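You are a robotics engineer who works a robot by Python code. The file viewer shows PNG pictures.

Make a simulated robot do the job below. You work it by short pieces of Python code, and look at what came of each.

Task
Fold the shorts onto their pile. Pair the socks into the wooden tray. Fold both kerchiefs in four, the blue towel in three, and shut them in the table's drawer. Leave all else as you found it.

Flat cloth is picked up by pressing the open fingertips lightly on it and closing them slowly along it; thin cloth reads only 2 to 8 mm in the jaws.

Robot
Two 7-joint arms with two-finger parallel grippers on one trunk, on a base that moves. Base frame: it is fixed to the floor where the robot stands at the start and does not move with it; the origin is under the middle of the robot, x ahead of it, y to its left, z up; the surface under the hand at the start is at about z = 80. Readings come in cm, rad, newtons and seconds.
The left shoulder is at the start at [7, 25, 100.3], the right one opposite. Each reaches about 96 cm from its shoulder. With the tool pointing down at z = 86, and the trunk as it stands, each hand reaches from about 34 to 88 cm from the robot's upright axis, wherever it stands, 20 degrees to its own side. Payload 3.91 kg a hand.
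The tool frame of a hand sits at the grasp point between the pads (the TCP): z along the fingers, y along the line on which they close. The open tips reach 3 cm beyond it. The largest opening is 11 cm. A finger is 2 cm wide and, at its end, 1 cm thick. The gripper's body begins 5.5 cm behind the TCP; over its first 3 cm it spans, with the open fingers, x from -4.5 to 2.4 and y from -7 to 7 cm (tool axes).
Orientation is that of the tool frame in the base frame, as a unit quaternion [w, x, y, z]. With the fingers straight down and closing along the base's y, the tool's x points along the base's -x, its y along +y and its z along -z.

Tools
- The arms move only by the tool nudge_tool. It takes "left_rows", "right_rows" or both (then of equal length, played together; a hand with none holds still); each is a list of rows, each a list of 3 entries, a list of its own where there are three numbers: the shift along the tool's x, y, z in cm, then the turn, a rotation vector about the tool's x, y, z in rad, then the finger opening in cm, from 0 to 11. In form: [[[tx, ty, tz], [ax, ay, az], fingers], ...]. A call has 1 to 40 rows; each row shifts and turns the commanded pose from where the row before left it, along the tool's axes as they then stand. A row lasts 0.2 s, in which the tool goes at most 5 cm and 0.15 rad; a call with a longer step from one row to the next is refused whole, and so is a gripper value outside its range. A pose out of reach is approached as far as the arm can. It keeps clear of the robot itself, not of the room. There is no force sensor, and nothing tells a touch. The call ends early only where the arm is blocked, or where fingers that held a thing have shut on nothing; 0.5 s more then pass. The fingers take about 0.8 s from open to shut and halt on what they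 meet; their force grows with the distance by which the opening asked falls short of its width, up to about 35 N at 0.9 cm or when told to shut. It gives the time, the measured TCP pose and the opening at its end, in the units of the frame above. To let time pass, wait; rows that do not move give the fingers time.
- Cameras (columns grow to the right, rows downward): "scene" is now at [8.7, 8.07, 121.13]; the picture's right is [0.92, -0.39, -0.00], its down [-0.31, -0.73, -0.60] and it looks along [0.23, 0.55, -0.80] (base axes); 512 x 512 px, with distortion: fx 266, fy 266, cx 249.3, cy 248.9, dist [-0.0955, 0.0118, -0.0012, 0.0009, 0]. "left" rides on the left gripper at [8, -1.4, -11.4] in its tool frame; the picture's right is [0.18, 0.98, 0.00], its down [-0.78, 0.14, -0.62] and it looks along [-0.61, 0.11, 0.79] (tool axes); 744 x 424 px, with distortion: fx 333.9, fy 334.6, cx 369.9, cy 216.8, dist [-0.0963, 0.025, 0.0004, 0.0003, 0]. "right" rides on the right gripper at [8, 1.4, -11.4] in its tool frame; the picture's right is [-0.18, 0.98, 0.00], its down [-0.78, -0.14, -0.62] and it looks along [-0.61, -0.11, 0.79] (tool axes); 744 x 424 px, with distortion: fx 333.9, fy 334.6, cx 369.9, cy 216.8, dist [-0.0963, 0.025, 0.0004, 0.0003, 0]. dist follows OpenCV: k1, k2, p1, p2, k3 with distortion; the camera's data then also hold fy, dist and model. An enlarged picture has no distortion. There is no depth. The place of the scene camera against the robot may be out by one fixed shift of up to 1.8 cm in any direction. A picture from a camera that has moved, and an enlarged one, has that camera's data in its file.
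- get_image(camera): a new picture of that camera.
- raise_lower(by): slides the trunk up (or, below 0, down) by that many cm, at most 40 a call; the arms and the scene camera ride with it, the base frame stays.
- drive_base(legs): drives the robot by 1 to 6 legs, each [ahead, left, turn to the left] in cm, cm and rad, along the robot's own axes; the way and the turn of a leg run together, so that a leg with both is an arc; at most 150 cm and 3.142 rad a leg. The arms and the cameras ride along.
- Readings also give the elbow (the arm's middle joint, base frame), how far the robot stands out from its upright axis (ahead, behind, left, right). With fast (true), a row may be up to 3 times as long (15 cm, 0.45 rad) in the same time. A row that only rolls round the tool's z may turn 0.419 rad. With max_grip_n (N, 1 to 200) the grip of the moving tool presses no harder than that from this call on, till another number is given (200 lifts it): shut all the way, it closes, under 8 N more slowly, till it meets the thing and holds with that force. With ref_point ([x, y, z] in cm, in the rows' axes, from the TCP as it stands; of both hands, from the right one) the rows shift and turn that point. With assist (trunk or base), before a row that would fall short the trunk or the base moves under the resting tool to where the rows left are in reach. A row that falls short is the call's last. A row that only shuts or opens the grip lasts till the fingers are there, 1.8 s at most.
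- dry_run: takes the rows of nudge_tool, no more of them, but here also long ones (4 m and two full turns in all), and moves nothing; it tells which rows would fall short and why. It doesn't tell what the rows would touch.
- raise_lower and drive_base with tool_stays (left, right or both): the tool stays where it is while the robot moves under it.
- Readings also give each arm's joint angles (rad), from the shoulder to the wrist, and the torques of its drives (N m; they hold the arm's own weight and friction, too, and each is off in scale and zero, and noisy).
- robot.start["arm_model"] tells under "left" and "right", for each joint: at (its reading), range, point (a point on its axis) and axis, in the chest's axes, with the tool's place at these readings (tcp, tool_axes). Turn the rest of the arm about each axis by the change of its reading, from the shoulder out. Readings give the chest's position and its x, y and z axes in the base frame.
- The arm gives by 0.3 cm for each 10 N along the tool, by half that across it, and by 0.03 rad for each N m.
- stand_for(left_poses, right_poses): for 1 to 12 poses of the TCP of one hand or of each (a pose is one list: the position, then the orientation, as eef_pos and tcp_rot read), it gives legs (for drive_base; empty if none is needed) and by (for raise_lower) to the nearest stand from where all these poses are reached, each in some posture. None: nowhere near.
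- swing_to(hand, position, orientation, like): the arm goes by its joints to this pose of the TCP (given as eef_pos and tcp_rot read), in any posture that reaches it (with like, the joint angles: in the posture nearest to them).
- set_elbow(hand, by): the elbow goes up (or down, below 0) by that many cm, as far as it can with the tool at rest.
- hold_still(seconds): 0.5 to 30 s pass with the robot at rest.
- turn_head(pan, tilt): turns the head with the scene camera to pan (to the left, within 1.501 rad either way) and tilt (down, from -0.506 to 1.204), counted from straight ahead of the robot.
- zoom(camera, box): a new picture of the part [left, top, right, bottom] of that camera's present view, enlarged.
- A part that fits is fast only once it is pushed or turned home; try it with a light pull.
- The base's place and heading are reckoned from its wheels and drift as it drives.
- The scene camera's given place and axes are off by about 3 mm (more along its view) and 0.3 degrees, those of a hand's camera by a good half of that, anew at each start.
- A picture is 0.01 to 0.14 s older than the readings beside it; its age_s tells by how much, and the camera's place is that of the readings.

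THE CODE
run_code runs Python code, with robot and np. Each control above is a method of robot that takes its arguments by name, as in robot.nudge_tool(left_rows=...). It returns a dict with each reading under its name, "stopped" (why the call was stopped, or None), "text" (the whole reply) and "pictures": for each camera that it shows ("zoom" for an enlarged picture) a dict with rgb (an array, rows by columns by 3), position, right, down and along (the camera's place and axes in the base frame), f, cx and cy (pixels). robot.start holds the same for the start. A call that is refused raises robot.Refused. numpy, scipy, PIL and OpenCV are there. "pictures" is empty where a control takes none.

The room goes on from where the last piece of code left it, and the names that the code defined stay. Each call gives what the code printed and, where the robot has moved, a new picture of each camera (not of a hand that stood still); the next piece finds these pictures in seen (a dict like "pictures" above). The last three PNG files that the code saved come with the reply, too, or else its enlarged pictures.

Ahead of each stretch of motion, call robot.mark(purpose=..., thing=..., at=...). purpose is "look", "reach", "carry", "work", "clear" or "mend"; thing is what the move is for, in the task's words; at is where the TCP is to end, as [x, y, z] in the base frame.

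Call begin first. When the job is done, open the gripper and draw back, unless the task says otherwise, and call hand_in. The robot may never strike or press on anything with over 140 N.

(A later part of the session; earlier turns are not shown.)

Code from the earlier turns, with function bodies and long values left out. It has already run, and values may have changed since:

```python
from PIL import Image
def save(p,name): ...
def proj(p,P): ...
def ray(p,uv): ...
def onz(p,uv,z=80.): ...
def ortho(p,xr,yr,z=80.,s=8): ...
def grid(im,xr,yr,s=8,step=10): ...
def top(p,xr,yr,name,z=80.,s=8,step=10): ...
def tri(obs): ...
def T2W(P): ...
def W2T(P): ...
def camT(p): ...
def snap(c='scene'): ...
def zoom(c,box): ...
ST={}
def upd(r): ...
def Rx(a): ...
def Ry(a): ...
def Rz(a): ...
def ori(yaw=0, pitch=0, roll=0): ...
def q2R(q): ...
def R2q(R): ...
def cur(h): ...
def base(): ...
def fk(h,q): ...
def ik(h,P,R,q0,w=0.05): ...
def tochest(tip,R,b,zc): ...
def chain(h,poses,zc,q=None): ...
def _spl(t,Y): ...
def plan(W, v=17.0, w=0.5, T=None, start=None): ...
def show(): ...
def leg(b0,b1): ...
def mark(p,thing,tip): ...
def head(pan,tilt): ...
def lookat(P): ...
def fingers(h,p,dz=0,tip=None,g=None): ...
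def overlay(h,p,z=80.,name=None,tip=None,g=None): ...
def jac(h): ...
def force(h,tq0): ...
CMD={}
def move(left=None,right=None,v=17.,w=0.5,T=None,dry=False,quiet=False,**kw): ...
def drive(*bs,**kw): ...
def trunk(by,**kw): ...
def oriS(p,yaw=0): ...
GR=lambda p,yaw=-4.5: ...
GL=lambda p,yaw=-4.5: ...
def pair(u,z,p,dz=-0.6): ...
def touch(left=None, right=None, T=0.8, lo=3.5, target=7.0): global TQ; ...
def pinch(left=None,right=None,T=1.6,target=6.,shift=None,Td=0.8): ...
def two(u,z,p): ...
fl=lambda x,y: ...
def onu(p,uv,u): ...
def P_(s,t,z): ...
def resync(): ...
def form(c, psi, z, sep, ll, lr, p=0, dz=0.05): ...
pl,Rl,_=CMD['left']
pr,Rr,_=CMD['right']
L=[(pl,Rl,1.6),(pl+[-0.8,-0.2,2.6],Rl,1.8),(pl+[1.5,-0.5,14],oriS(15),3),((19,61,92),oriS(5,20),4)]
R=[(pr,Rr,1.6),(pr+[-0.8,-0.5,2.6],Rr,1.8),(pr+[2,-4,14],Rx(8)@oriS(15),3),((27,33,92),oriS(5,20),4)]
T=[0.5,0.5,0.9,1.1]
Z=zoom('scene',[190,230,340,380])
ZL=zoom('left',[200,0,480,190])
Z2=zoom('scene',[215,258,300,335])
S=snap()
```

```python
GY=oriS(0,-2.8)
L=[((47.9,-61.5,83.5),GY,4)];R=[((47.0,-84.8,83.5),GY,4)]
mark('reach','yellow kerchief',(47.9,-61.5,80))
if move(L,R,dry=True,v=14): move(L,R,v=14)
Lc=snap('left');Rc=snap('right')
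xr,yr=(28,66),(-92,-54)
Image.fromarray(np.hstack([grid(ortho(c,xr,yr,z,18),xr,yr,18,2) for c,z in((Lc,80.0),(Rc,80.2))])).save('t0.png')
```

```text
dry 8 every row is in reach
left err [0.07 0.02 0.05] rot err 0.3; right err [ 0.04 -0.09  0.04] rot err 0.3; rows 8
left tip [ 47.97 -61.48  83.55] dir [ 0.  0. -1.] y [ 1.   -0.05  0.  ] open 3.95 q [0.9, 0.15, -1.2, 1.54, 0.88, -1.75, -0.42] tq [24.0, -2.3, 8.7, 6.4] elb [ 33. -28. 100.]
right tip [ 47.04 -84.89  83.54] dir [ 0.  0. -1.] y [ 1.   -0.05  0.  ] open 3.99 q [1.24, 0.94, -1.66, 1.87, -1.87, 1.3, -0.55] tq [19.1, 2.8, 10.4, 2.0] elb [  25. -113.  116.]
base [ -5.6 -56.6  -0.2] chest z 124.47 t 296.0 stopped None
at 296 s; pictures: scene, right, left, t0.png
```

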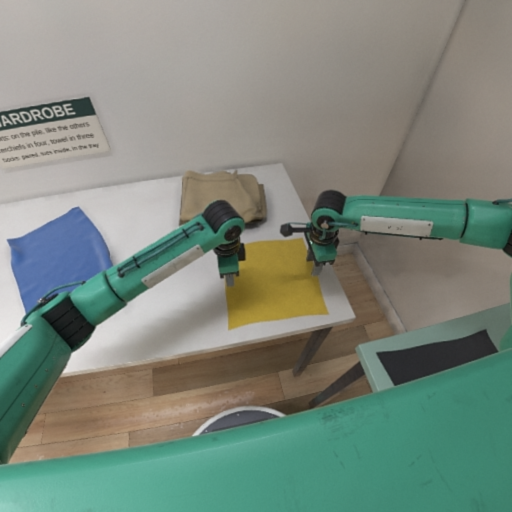

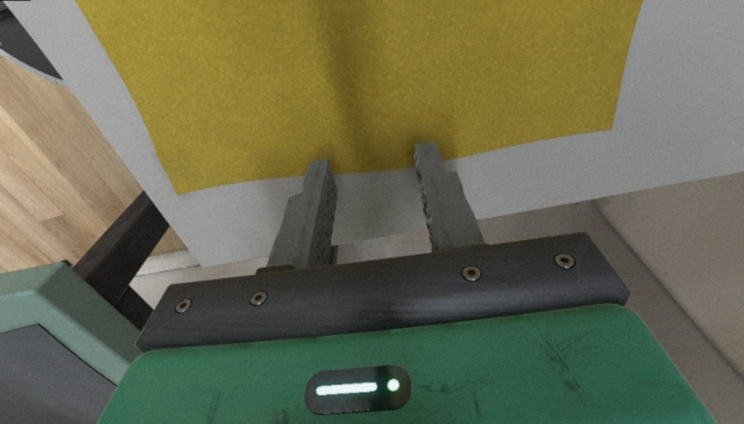

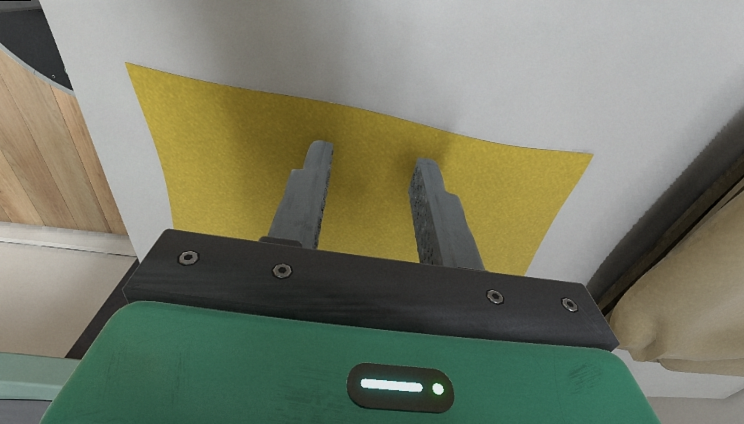

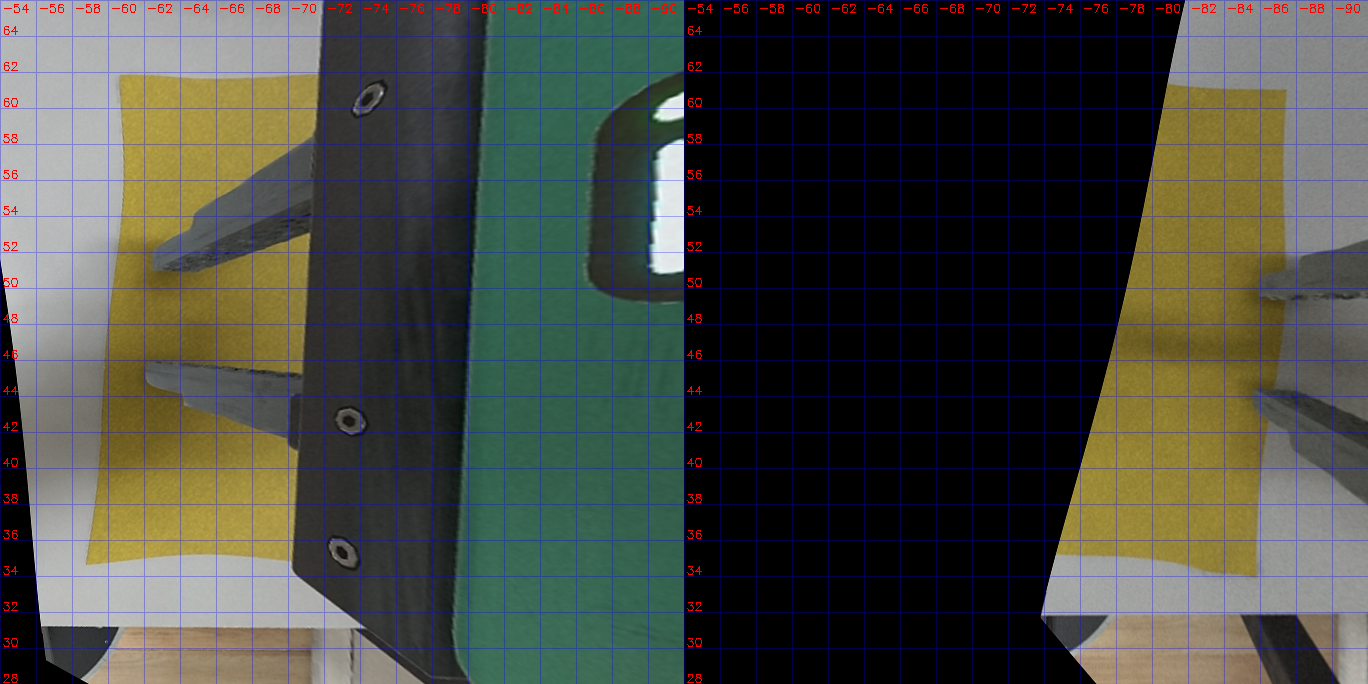

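```python
resync()
pinch(((48.45,-61.7,79.8),GY,4.0),((47.7,-85.5,79.93),GY,4.0))
ok=all(0.08<ST[h+'_gripper_width']<0.5 for h in('left','right'));print(ok)
```

```text
touch F {'left': 6.4, 'right': 7.3} z {'left': np.float64(80.08), 'right': np.float64(80.23)} give {'left': np.float64(0.28), 'right': np.float64(0.3)}
left err [-0.02 -0.04  0.28] rot err 0.2; right err [-0.03  0.05  0.22] rot err 0.4; rows 11
left tip [ 48.43 -61.74  80.08] dir [ 0. -0. -1.] y [ 1.   -0.05  0.  ] open 0.17 q [0.87, 0.14, -1.23, 1.47, 0.85, -1.68, -0.45] tq [21.1, -1.5, 6.4, 4.5] elb [ 32. -28.  99.]
right tip [ 47.67 -85.45  80.23] dir [ 0.  0. -1.] y [ 1.   -0.04  0.  ] open 0.21 q [1.22, 0.92, -1.69, 1.8, -1.89, 1.23, -0.58] tq [16.8, 4.2, 8.9, 1.2] elb [  25. -112.  115.]
base [ -5.6 -56.6  -0.2] chest z 124.42 t 319.3 stopped None
F [6.6, 4.9]
True
at 319 s; pictures: scene, right, left
```

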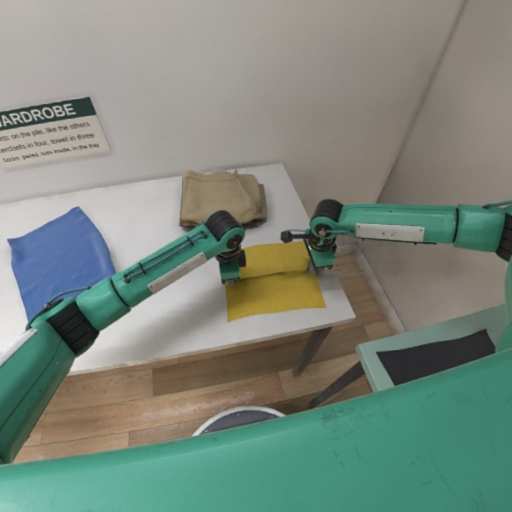

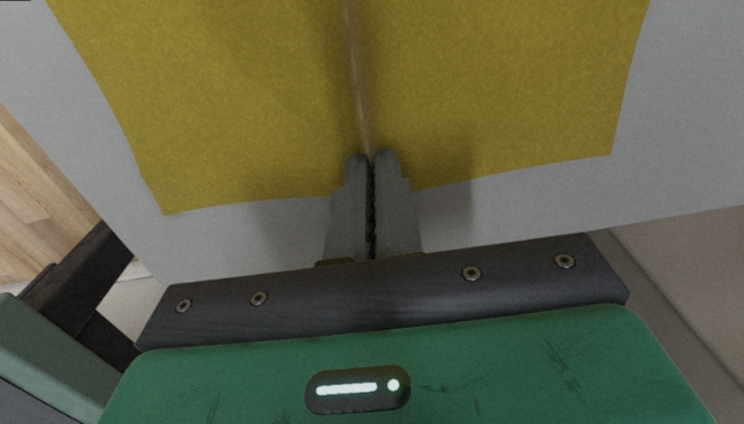

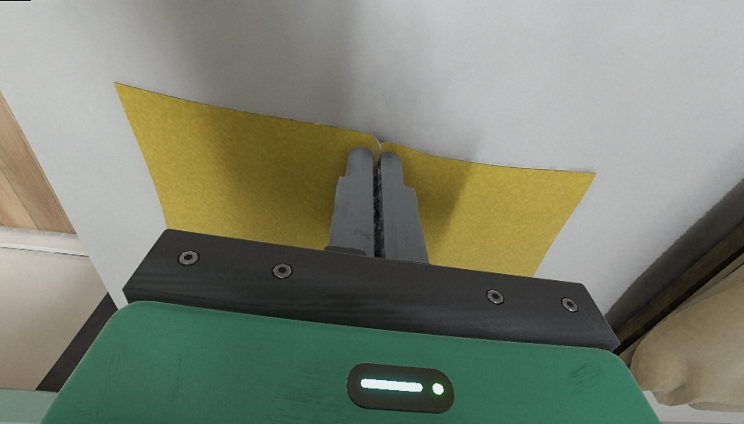

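```python
def two(u,z,p,v=-58.5,k=1.): return ((u,v,z),oriS(p,-2.8*(1-k)),0),((u+0.5*k-0.75*(1-k),v-23.85,z+0.15),oriS(p,-2.8*(1-k)),0)
W=[two(47,86,0,-61.2,0.2),two(43,92.8,4,-59.5,0.7),two(38.5,94,6),two(38.3,93.6,5),two(40,91,0),two(45.5,88.3,-8),two(51,83.6,-22),two(54.5,81.15,-30)]
L=[w[0] for w in W];R=[w[1] for w in W]
T=[0.8,0.8,0.7,0.5,0.5,0.7,0.8,0.7]
mark('work','yellow kerchief',L[-1][0])
if move(L,R,dry=True,T=T): move(L,R,T=T)
Z=zoom('scene',[195,220,345,370]);top(Z,(30,62),(-90,-50),'t0.png',80.2,18,5);
```

```text
dry 28 every row is in reach
left err [ 0.02 -0.02 -0.02] rot err 0.3; right err [-0.1   0.12 -0.02] rot err 0.2; rows 28
left tip [ 54.52 -58.52  81.13] dir [-0.5  -0.   -0.86] y [ 0.86 -0.   -0.5 ] open 0.17 q [1.13, -0.02, -1.36, 0.74, 1.47, -1.77, -0.81] tq [29.6, -1.4, 6.3, 4.2] elb [ 38. -35. 108.]
right tip [ 54.9  -82.23  81.28] dir [-0.5  -0.   -0.87] y [ 0.87 -0.   -0.5 ] open 0.21 q [1.25, 0.51, -1.65, 1.06, -1.43, 1.68, -1.02] tq [26.4, 1.4, 8.3, -1.0] elb [  35. -100.  113.]
base [ -5.6 -56.6  -0.2] chest z 124.53 t 325.4 stopped None
at 325 s; pictures: scene, right, left, t0.png
```

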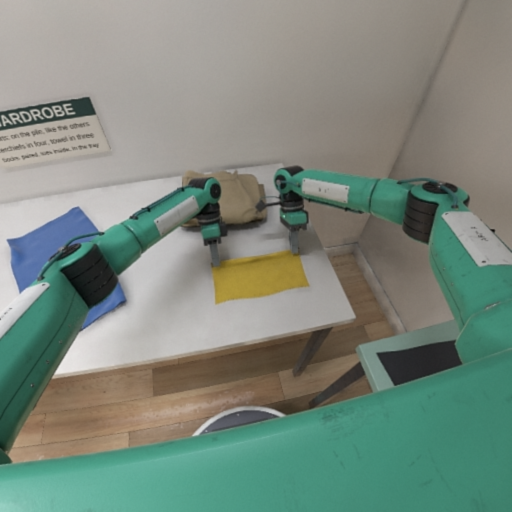

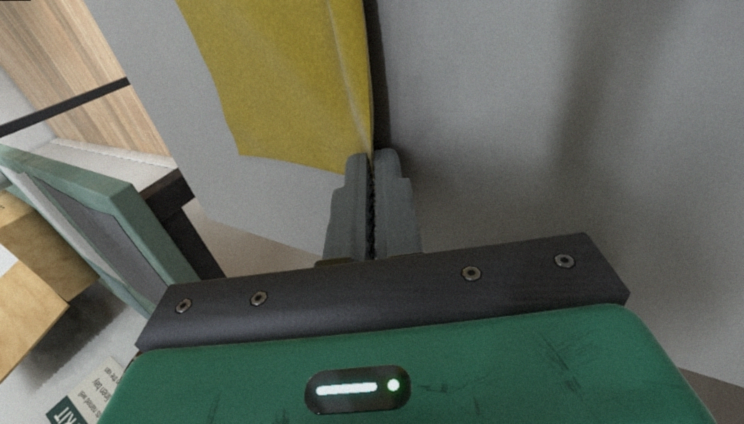

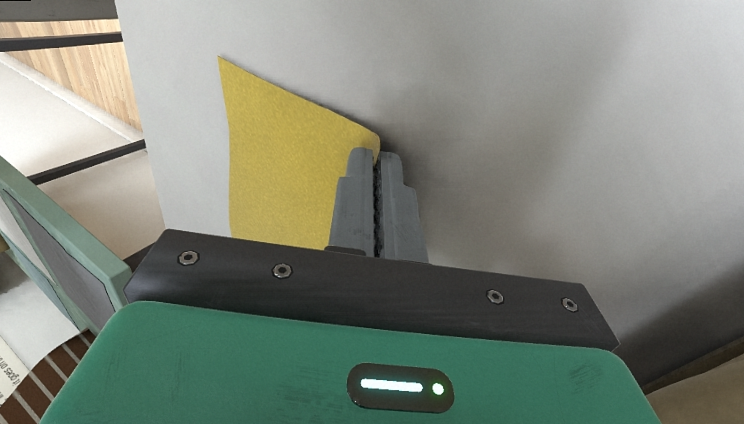

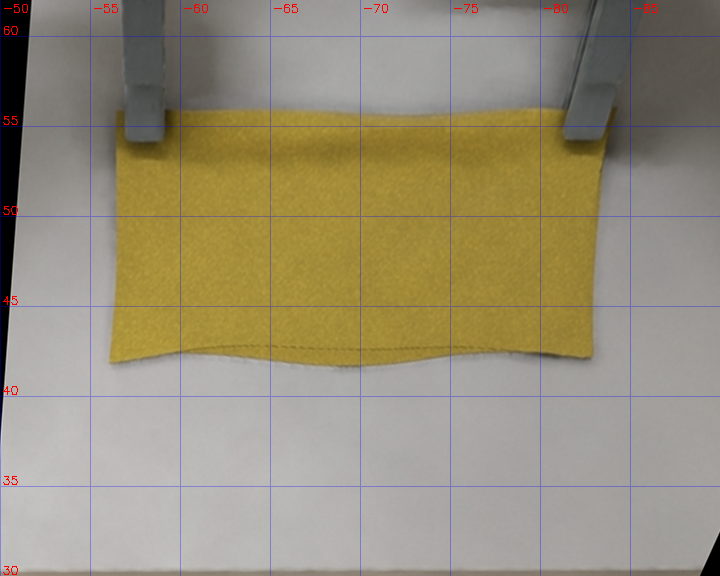

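```python
pl=CMD['left'][0];pr=CMD['right'][0]
KL=ori(0,14);KR=ori(0,-14)
L=[(pl+[0.1,0,0.15],oriS(-30),1.6),(pl+[1.8,0,2.6],oriS(-27),2),((45,-61,86.5),ori(-40,10),3.5),((43.5,-70.0,82.6),KL,4)]
R=[(pr+[0.1,0,0.15],oriS(-30),1.6),(pr+[1.8,0,2.6],oriS(-27),2),((56.5,-77,86),ori(-42,-12),3.5),((55.3,-70.6,82.8),KR,4)]
mark('reach','yellow kerchief',(43.5,-70,80))
T=[0.5,0.5,1.5,1.5]
if move(L,R,dry=True,T=T): move(L,R,T=T)
Lc=snap('left');Rc=snap('right')
yr=(-86,-54)
a_=grid(ortho(Lc,(38,60),yr,80.1,23),(38,60),yr,23,1)
b_=grid(ortho(Rc,(38,60),yr,80.4,23),(38,60),yr,23,1)
Image.fromarray(np.hstack([a_,b_])).save('t0.png')
```

```text
dry 22 every row is in reach
left err [-0.01 -0.04  0.03] rot err 0.3; right err [-0.02  0.07 -0.01] rot err 0.3; rows 22
left tip [ 43.49 -70.04  82.63] dir [ 0.24 -0.   -0.97] y [ 0.  1. -0.] open 3.95 q [0.9, 0.01, -1.4, 1.6, 0.65, -1.69, 1.44] tq [22.2, -4.6, 8.5, 6.3] elb [ 33. -33. 100.]
right tip [ 55.28 -70.53  82.79] dir [-0.24 -0.   -0.97] y [-0.  1. -0.] open 3.92 q [1.28, 0.45, -1.64, 1.32, -1.6, 1.48, -2.27] tq [25.6, 0.2, 10.3, 0.6] elb [ 37. -97. 114.]
base [ -5.6 -56.6  -0.2] chest z 124.54 t 330.7 stopped None
at 331 s; pictures: scene, right, left, t0.png
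```

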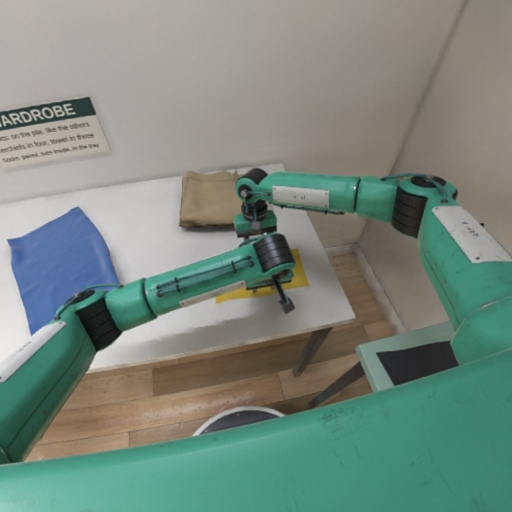

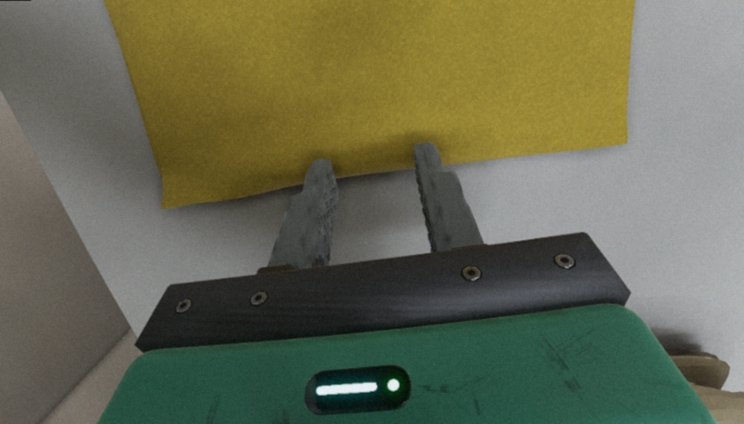

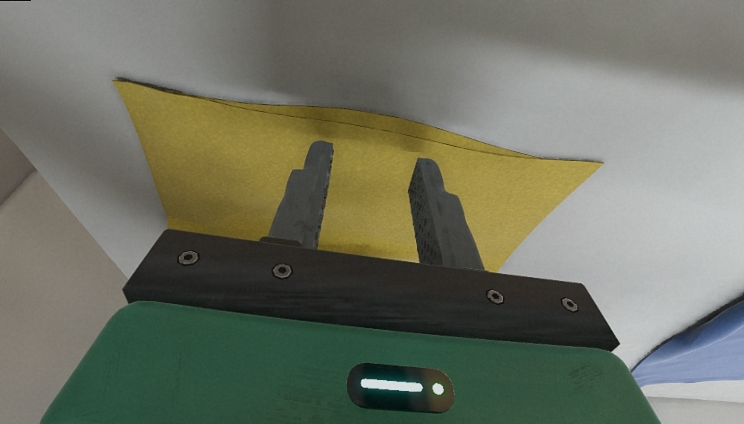

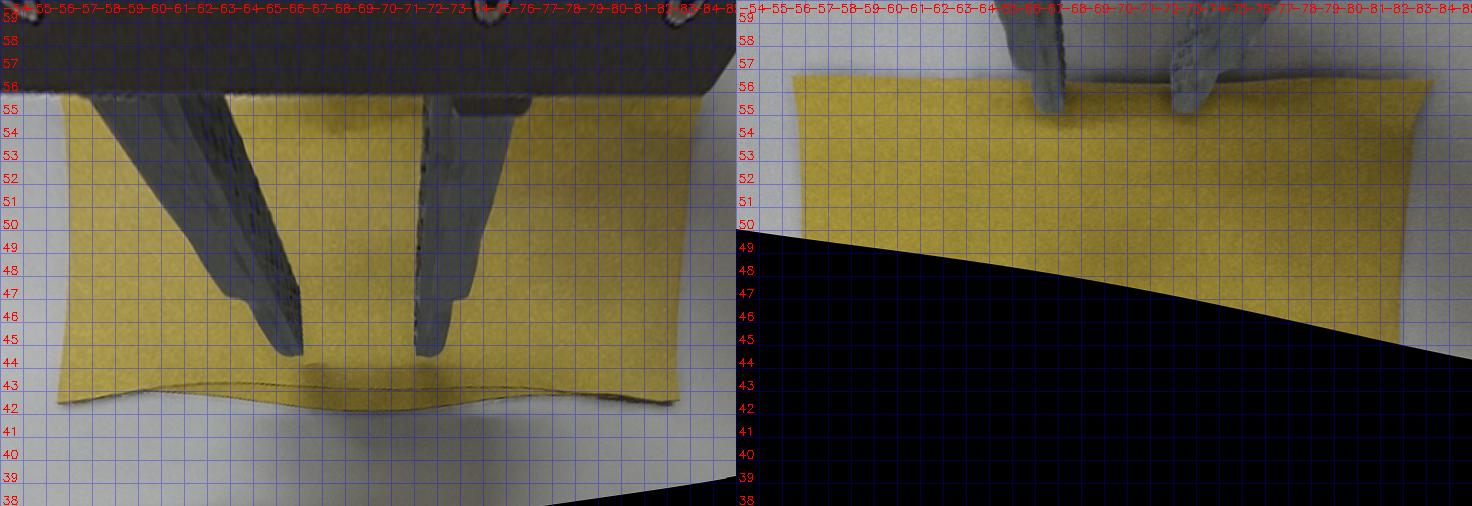

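```python
pinch(((43.55,-70.0,80.05),KL,4.1),((54.8,-70.25,80.27),KR,4.1))
ZL=zoom('left',[270,70,490,200]);save(ZL,'a.png')
```

```text
touch F {'left': 5.2, 'right': 5.8} z {'left': np.float64(80.31), 'right': np.float64(80.48)} give {'left': np.float64(0.26), 'right': np.float64(0.21)}
left err [-0.02 -0.06  0.26] rot err 0.5; right err [0.01 0.08 0.21] rot err 0.2; rows 11
left tip [ 43.53 -70.06  80.31] dir [ 0.24 -0.   -0.97] y [-0.01  1.   -0.01] open 0.32 q [0.88, 0.01, -1.42, 1.56, 0.63, -1.64, 1.45] tq [19.7, -4.1, 7.1, 5.3] elb [ 32. -33.  99.]
right tip [ 54.81 -70.17  80.48] dir [-0.24  0.   -0.97] y [-0.  1.  0.] open 0.17 q [1.25, 0.43, -1.65, 1.3, -1.61, 1.45, -2.28] tq [23.2, -0.4, 8.0, 1.0] elb [ 36. -97. 113.]
base [ -5.6 -56.6  -0.2] chest z 124.52 t 345.4 stopped None
F [4.8, 5.0]
at 345 s; pictures: scene, right, left, a.png
```

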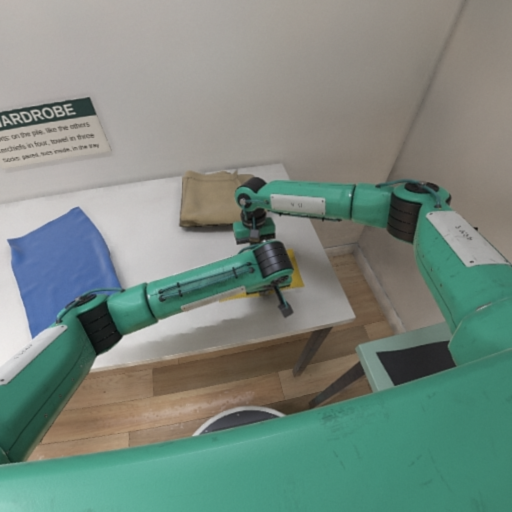

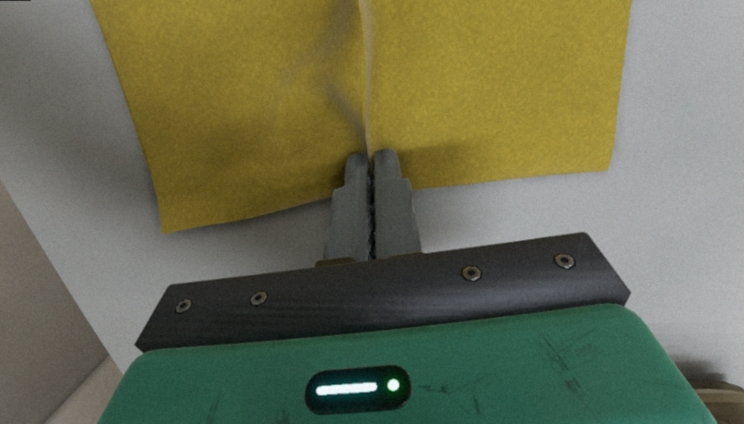

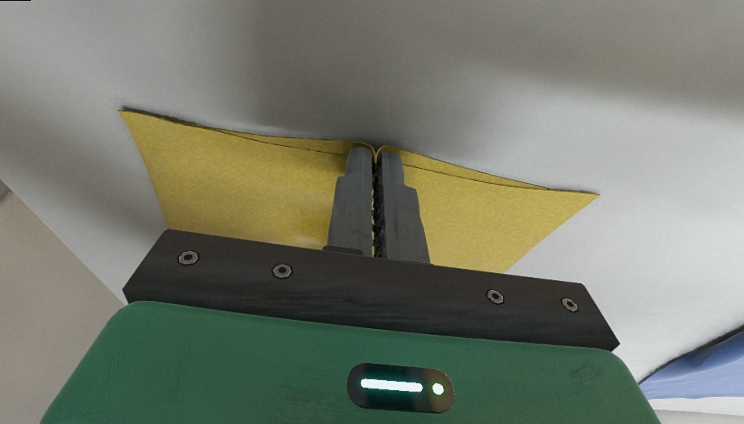

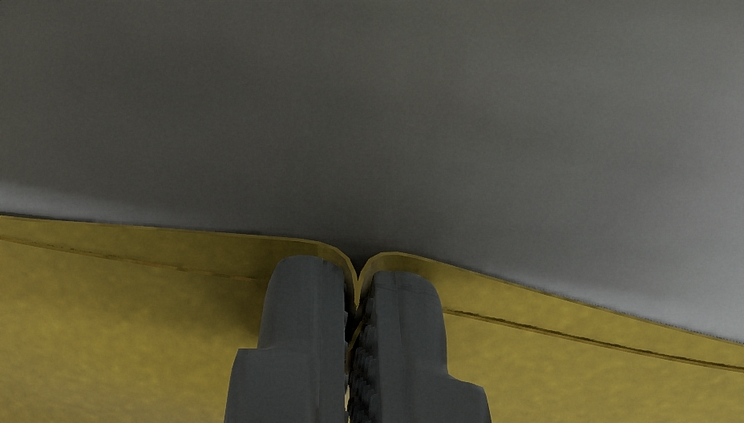

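```python
W=[form((49.1,-70.1),-1,86,11.4,14,14,dz=0.15),form((48,-69.5),-1,93.3,11.4,13,15,dz=0.15),form((45,-64),0,96.5,11.4,12,16,dz=0.15)]
L=[w[0] for w in W];R=[w[1] for w in W]
mark('work','yellow kerchief',L[-1][0])
if move(L,R,dry=True,v=11):
    move(L,R,v=11)
```

```text
dry 10 every row is in reach
left err [-0.03 -0.04  0.02] rot err 0.3; right err [-0.08  0.12 -0.03] rot err 0.5; rows 10
left tip [ 39.27 -64.04  96.52] dir [ 0.2  -0.   -0.98] y [-0.  1. -0.] open 0.28 q [1.27, 0.16, -1.47, 1.95, 1.1, -1.76, 1.73] tq [23.6, -1.4, 10.1, 3.0] elb [ 39. -28. 113.]
right tip [ 50.62 -63.88  96.62] dir [-0.28 -0.01 -0.96] y [-0.01  1.   -0.  ] open 0.17 q [1.44, 0.42, -1.55, 1.53, -1.44, 1.66, -2.02] tq [25.2, -0.0, 11.6, 0.9] elb [ 38. -96. 120.]
base [ -5.6 -56.6  -0.2] chest z 124.44 t 348.4 stopped None
at 349 s; pictures: scene, right, left
```

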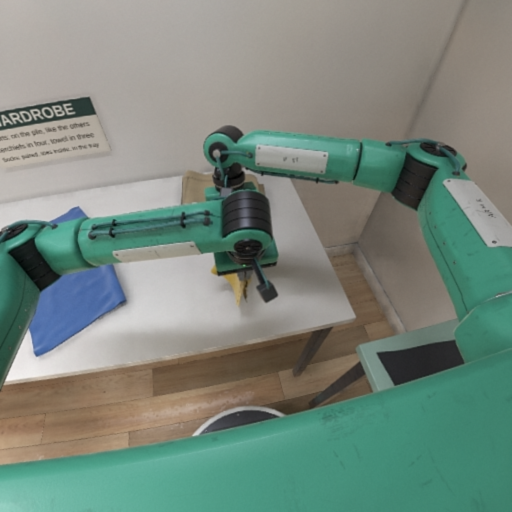

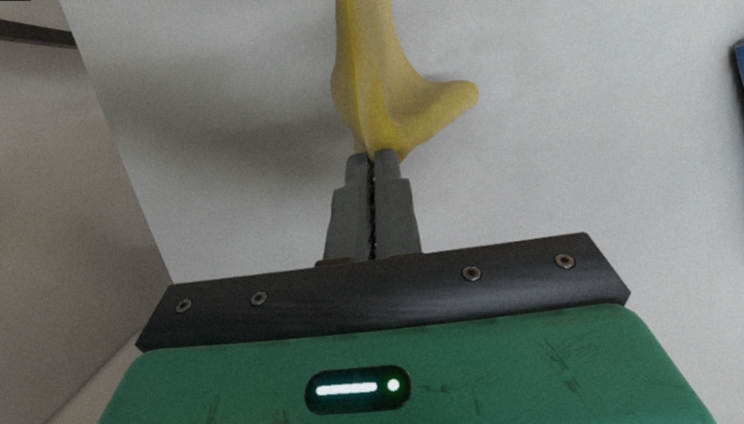

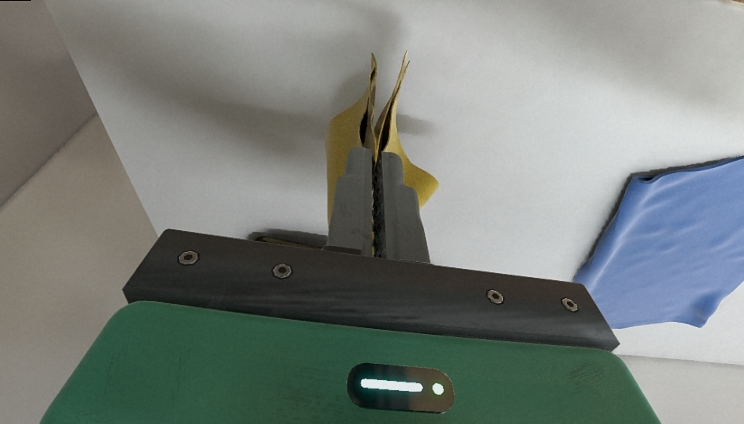

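```python
mark('carry','yellow kerchief',(15,30,96.5))
drive((-30,38,0))
head(0.1,0.95)
Lc=snap('left');Rc=snap('right');S=snap()
xr,yr=(-8,36),(16,76)
Image.fromarray(np.vstack([np.hstack([grid(ortho(c,xr,yr,z,8),xr,yr,8,5) for c in(Lc,Rc,S)]) for z in(66.3,74.7)])).save('t0.png')
```

```text
left tip [15.02 28.86 96.55] dir [ 0.21 -0.   -0.98] y [ 0.  1. -0.] open 0.28 q [1.27, 0.16, -1.47, 1.96, 1.1, -1.76, 1.73] tq [23.4, -1.0, 9.9, 3.1] elb [ 15.  65. 113.]
right tip [26.37 28.93 96.63] dir [-0.28 -0.   -0.96] y [-0.01  1.   -0.  ] open 0.17 q [1.44, 0.42, -1.55, 1.53, -1.44, 1.66, -2.02] tq [26.5, -0.5, 10.9, 1.0] elb [ 14.  -3. 120.]
base [-30.2  36.2  -0.2] chest z 124.45 t 354.6 stopped None
at 356 s; pictures: scene, right, left, t0.png
```

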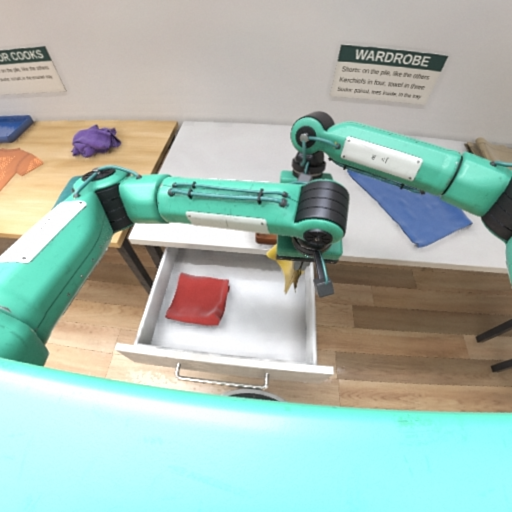

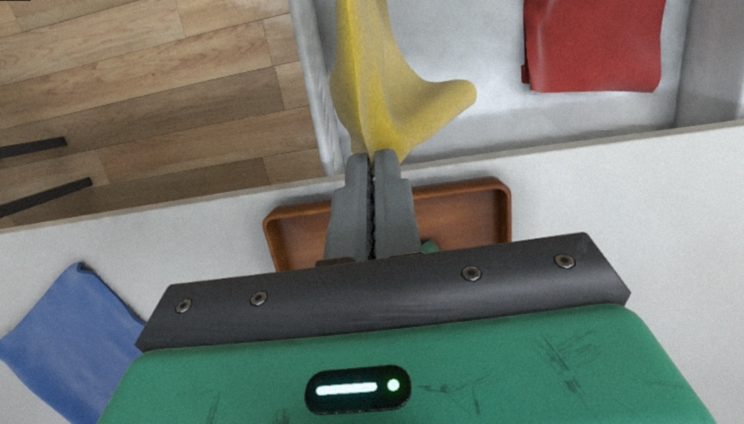

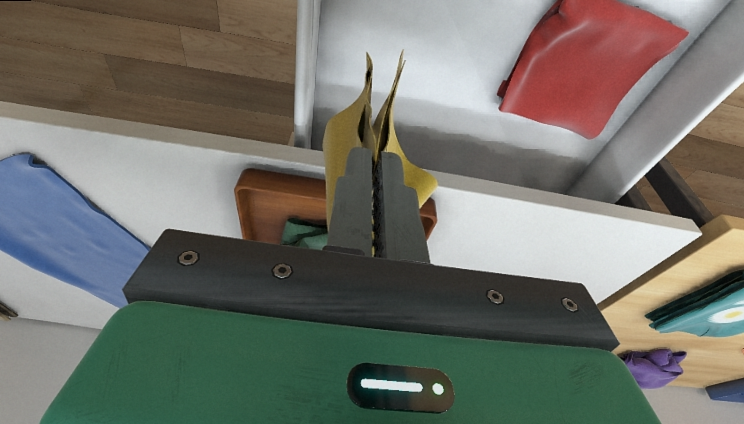

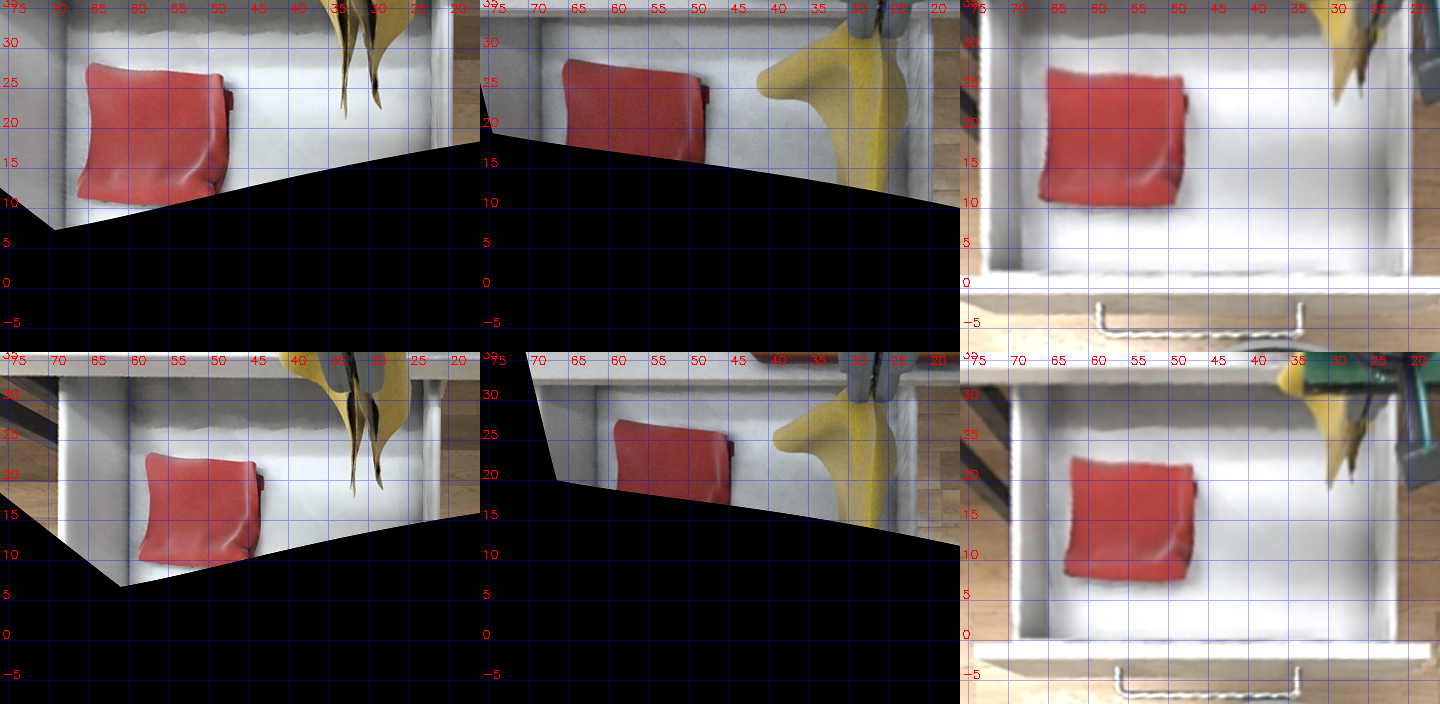

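```python
uc=10.6
F=lambda v,z,p,ll=2,lr=25:form((uc,v),0,z,11.4,ll,lr,p=p,dz=0.3)
W=[form((13,43),0,88,11.4,6,21,p=0,dz=0.2),F(49.5,80,3),F(47.5,77.2,6),F(42.5,74.4,12),F(37,69.9,18),F(33.9,67.6,20)]
L=[w[0] for w in W];R=[w[1] for w in W]
mark('carry','yellow kerchief',L[-1][0])
T=[1.5,1.2,0.6,0.7,0.8,0.7]
if move(L,R,dry=True,T=T): move(L,R,T=T)
```

```text
dry 28 every row is in reach
left err [-0.02 -0.   -0.01] rot err 0.3; right err [-0.08  0.08 -0.01] rot err 0.1; rows 28
left tip [ 4.88 33.9  67.59] dir [ 0.04  0.34 -0.94] y [0.   0.94 0.34] open 0.28 q [0.85, 0.08, -1.81, 1.6, 0.82, -1.7, 1.69] tq [18.7, -3.6, 7.8, 6.3] elb [ 7. 62. 97.]
right tip [16.22 33.98 67.89] dir [-0.42  0.31 -0.85] y [0.   0.94 0.34] open 0.17 q [0.93, 0.38, -1.61, 1.33, -1.52, 1.18, -2.38] tq [22.3, -0.7, 9.5, 4.2] elb [  7.  -2. 102.]
base [-30.2  36.2  -0.2] chest z 124.35 t 362.4 stopped None
at 362 s; pictures: scene, right, left
```

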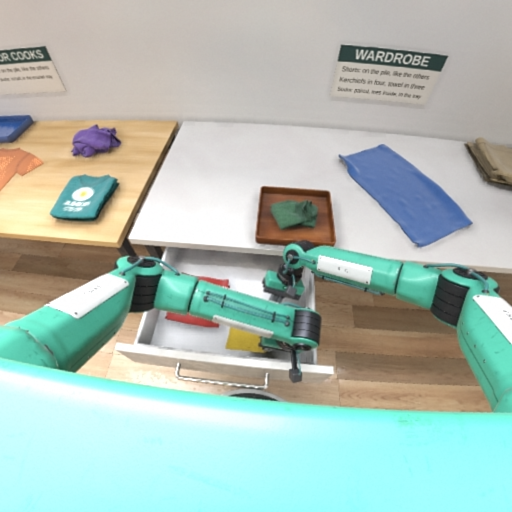

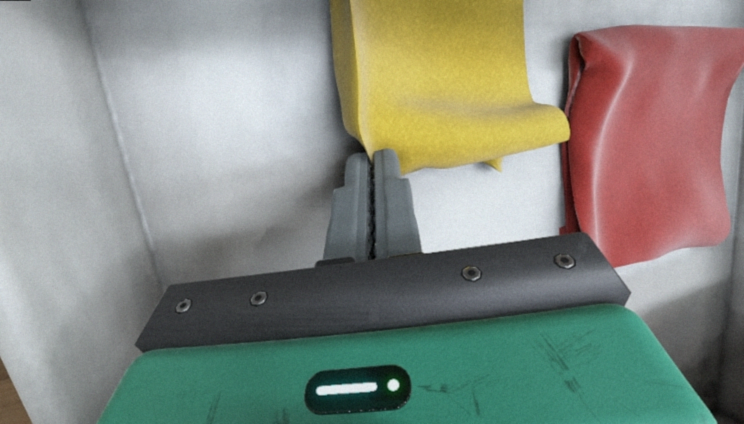

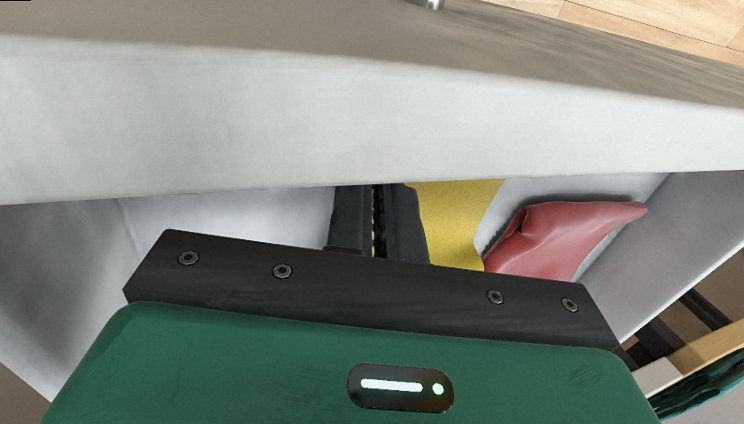

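```python
show()
print(CMD)
```

```text
left tip [ 4.88 33.9  67.59] dir [ 0.04  0.34 -0.94] y [0.   0.94 0.34] open 0.28 q [0.85, 0.08, -1.81, 1.6, 0.82, -1.7, 1.69] tq [18.7, -3.6, 7.8, 6.3] elb [ 7. 62. 97.]
right tip [16.22 33.98 67.89] dir [-0.42  0.31 -0.85] y [0.   0.94 0.34] open 0.17 q [0.93, 0.38, -1.61, 1.33, -1.52, 1.18, -2.38] tq [22.3, -0.7, 9.5, 4.2] elb [  7.  -2. 102.]
base [-30.2  36.2  -0.2] chest z 124.35 t 362.4 stopped None
{'left': (array([ 4.9, 33.9, 67.6]), array([[-0.99939083,  0.        ,  0.0348995 ],
       [ 0.01193633,  0.93969262,  0.34181179],
       [-0.0327948 ,  0.34202014, -0.93912019]]), 0), 'right': (array([16.3, 33.9, 67.9]), array([[-0.90630779,  0.        , -0.42261826],
       [-0.14454396,  0.93969262,  0.30997552],
       [ 0.39713126,  0.34202014, -0.85165074]]), 0)}
at 362 s; pictures: none, as the robot has not moved
```

```python
pl=snap('left');pr=snap('right');ps=snap('scene')
save(pl,'l.png');save(pr,'r.png');save(ps,'s.png')
```

```text
at 362 s; pictures: l.png, r.png, s.png
```

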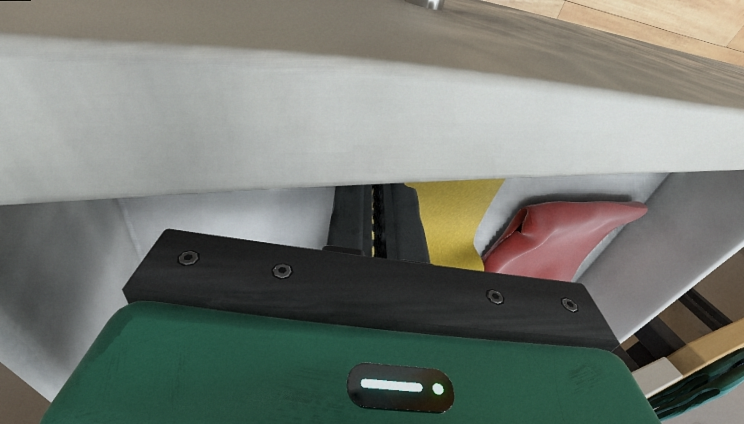

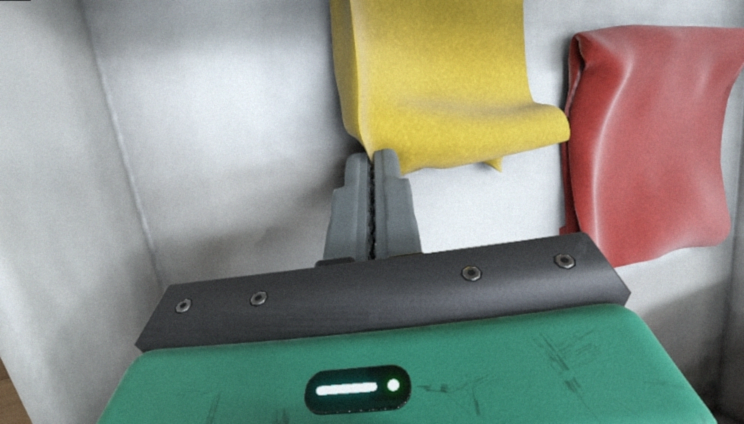

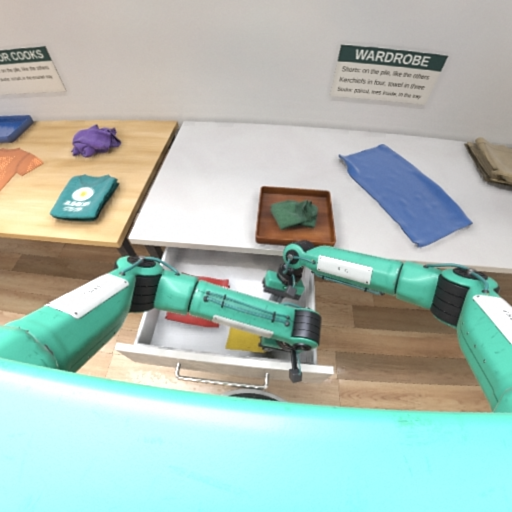

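```python
pL,RL,_=CMD['left'];pR,RR,_=CMD['right']
mark('clear','yellow kerchief',(6,35,84))
L=[(pL,RL,1.6),(pL+[0,-0.5,2.0],RL,1.6),(pL+[0.3,-0.5,7],RL,1.6),((6,37,86),ori(0,5,5),1.6)]
R=[(pR,RR,1.6),(pR+[0.8,-0.5,2.0],RR,1.6),(pR+[1.2,-0.5,7],RR,1.6),((19,30,84),ori(0,-12,5),1.6)]
if move(L,R,T=[0.6,0.4,0.4,0.8],dry=True): move(L,R,T=[0.6,0.4,0.4,0.8])
```

```text
dry 11 every row is in reach
left err [-0.02  0.05 -0.17] rot err 0.2; right err [-0.09  0.05 -0.01] rot err 0.3; rows 11
left tip [ 5.98 37.05 85.83] dir [ 0.08  0.09 -0.99] y [0.   1.   0.09] open 1.57 q [1.13, 0.31, -1.68, 2.14, 1.03, -1.7, 1.84] tq [20.5, 0.1, 8.6, 4.4] elb [ 12.  71. 108.]
right tip [18.91 30.05 83.99] dir [-0.21  0.09 -0.97] y [0.   1.   0.09] open 1.65 q [1.23, 0.5, -1.63, 1.74, -1.68, 1.38, -1.91] tq [22.2, -0.7, 10.7, 2.9] elb [ 11.  -6. 112.]
base [-30.2  36.2  -0.2] chest z 124.4 t 365.9 stopped None
at 366 s; pictures: scene, right, left
```

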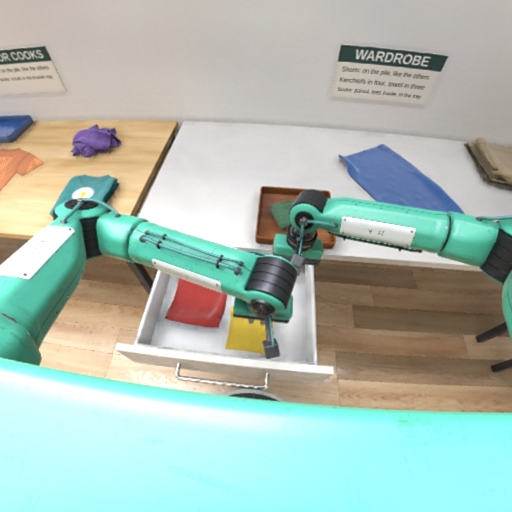

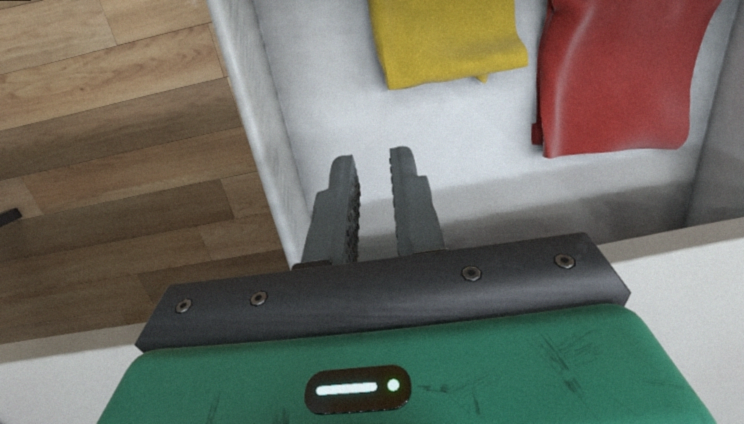

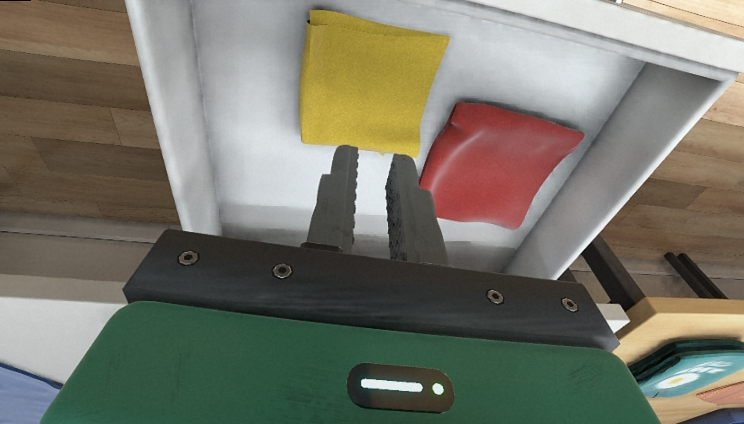

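```python
z1=zoom('left',(270,0,610,240));save(z1,'z1.png')
z2=zoom('right',(350,0,744,200));save(z2,'z2.png')
pl=snap('left');top(pl,(-5,45),(15,75),'t.png',z=67,s=12,step=5)
```

```text
at 366 s; pictures: z1.png, z2.png, t.png
```

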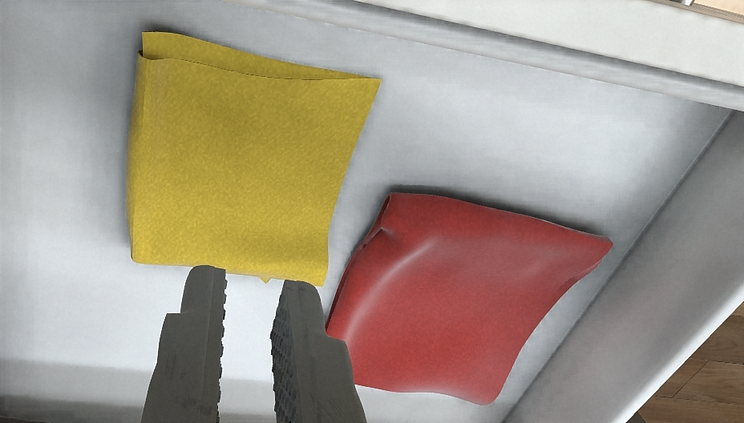

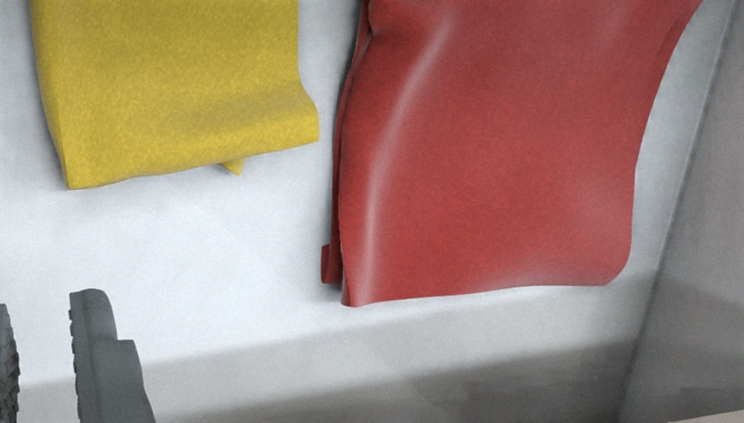

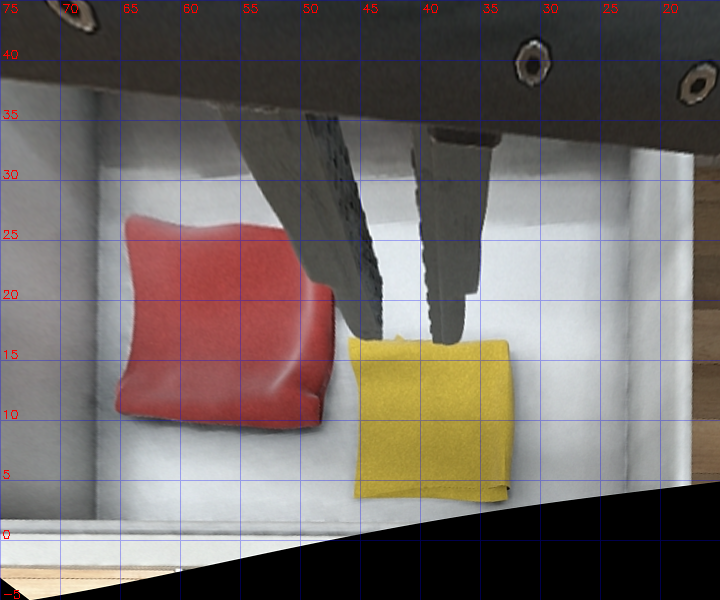

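```python
zt=zoom('scene',(325,120,485,280));save(zt,'zt.png')
top(zt,(25,100),(-45,20),'t.png',z=80.2,s=10,step=5)
print(ST.keys())
print({k:v for k,v in ST.items() if 'chest' in k or 'stand' in k})
```

```text
dict_keys(['stopped', 'text', 't', 'left_eef_pos', 'left_tcp_rot', 'left_gripper_width', 'left_joint angles', 'left_joint torques', 'left_elbow', 'right_eef_pos', 'right_tcp_rot', 'right_gripper_width', 'right_joint angles', 'right_joint torques', 'right_elbow', 'trunk travel left (down, up)', 'robot x, y, heading', 'stands out', 'chest position', 'chest axes', 'head pan, tilt', "left joints allow a turn about the tool's z of", "right joints allow a turn about the tool's z of"])
{'stands out': [59.0, 29.0, 42.0, 49.0], 'chest position': [-41.82, 20.5, 124.4], 'chest axes': [[0.9096, 0.4154, -0.0039], [-0.4154, 0.9096, 0.0004], [0.0037, 0.0013, 1.0]]}
at 366 s; pictures: zt.png, t.png
```

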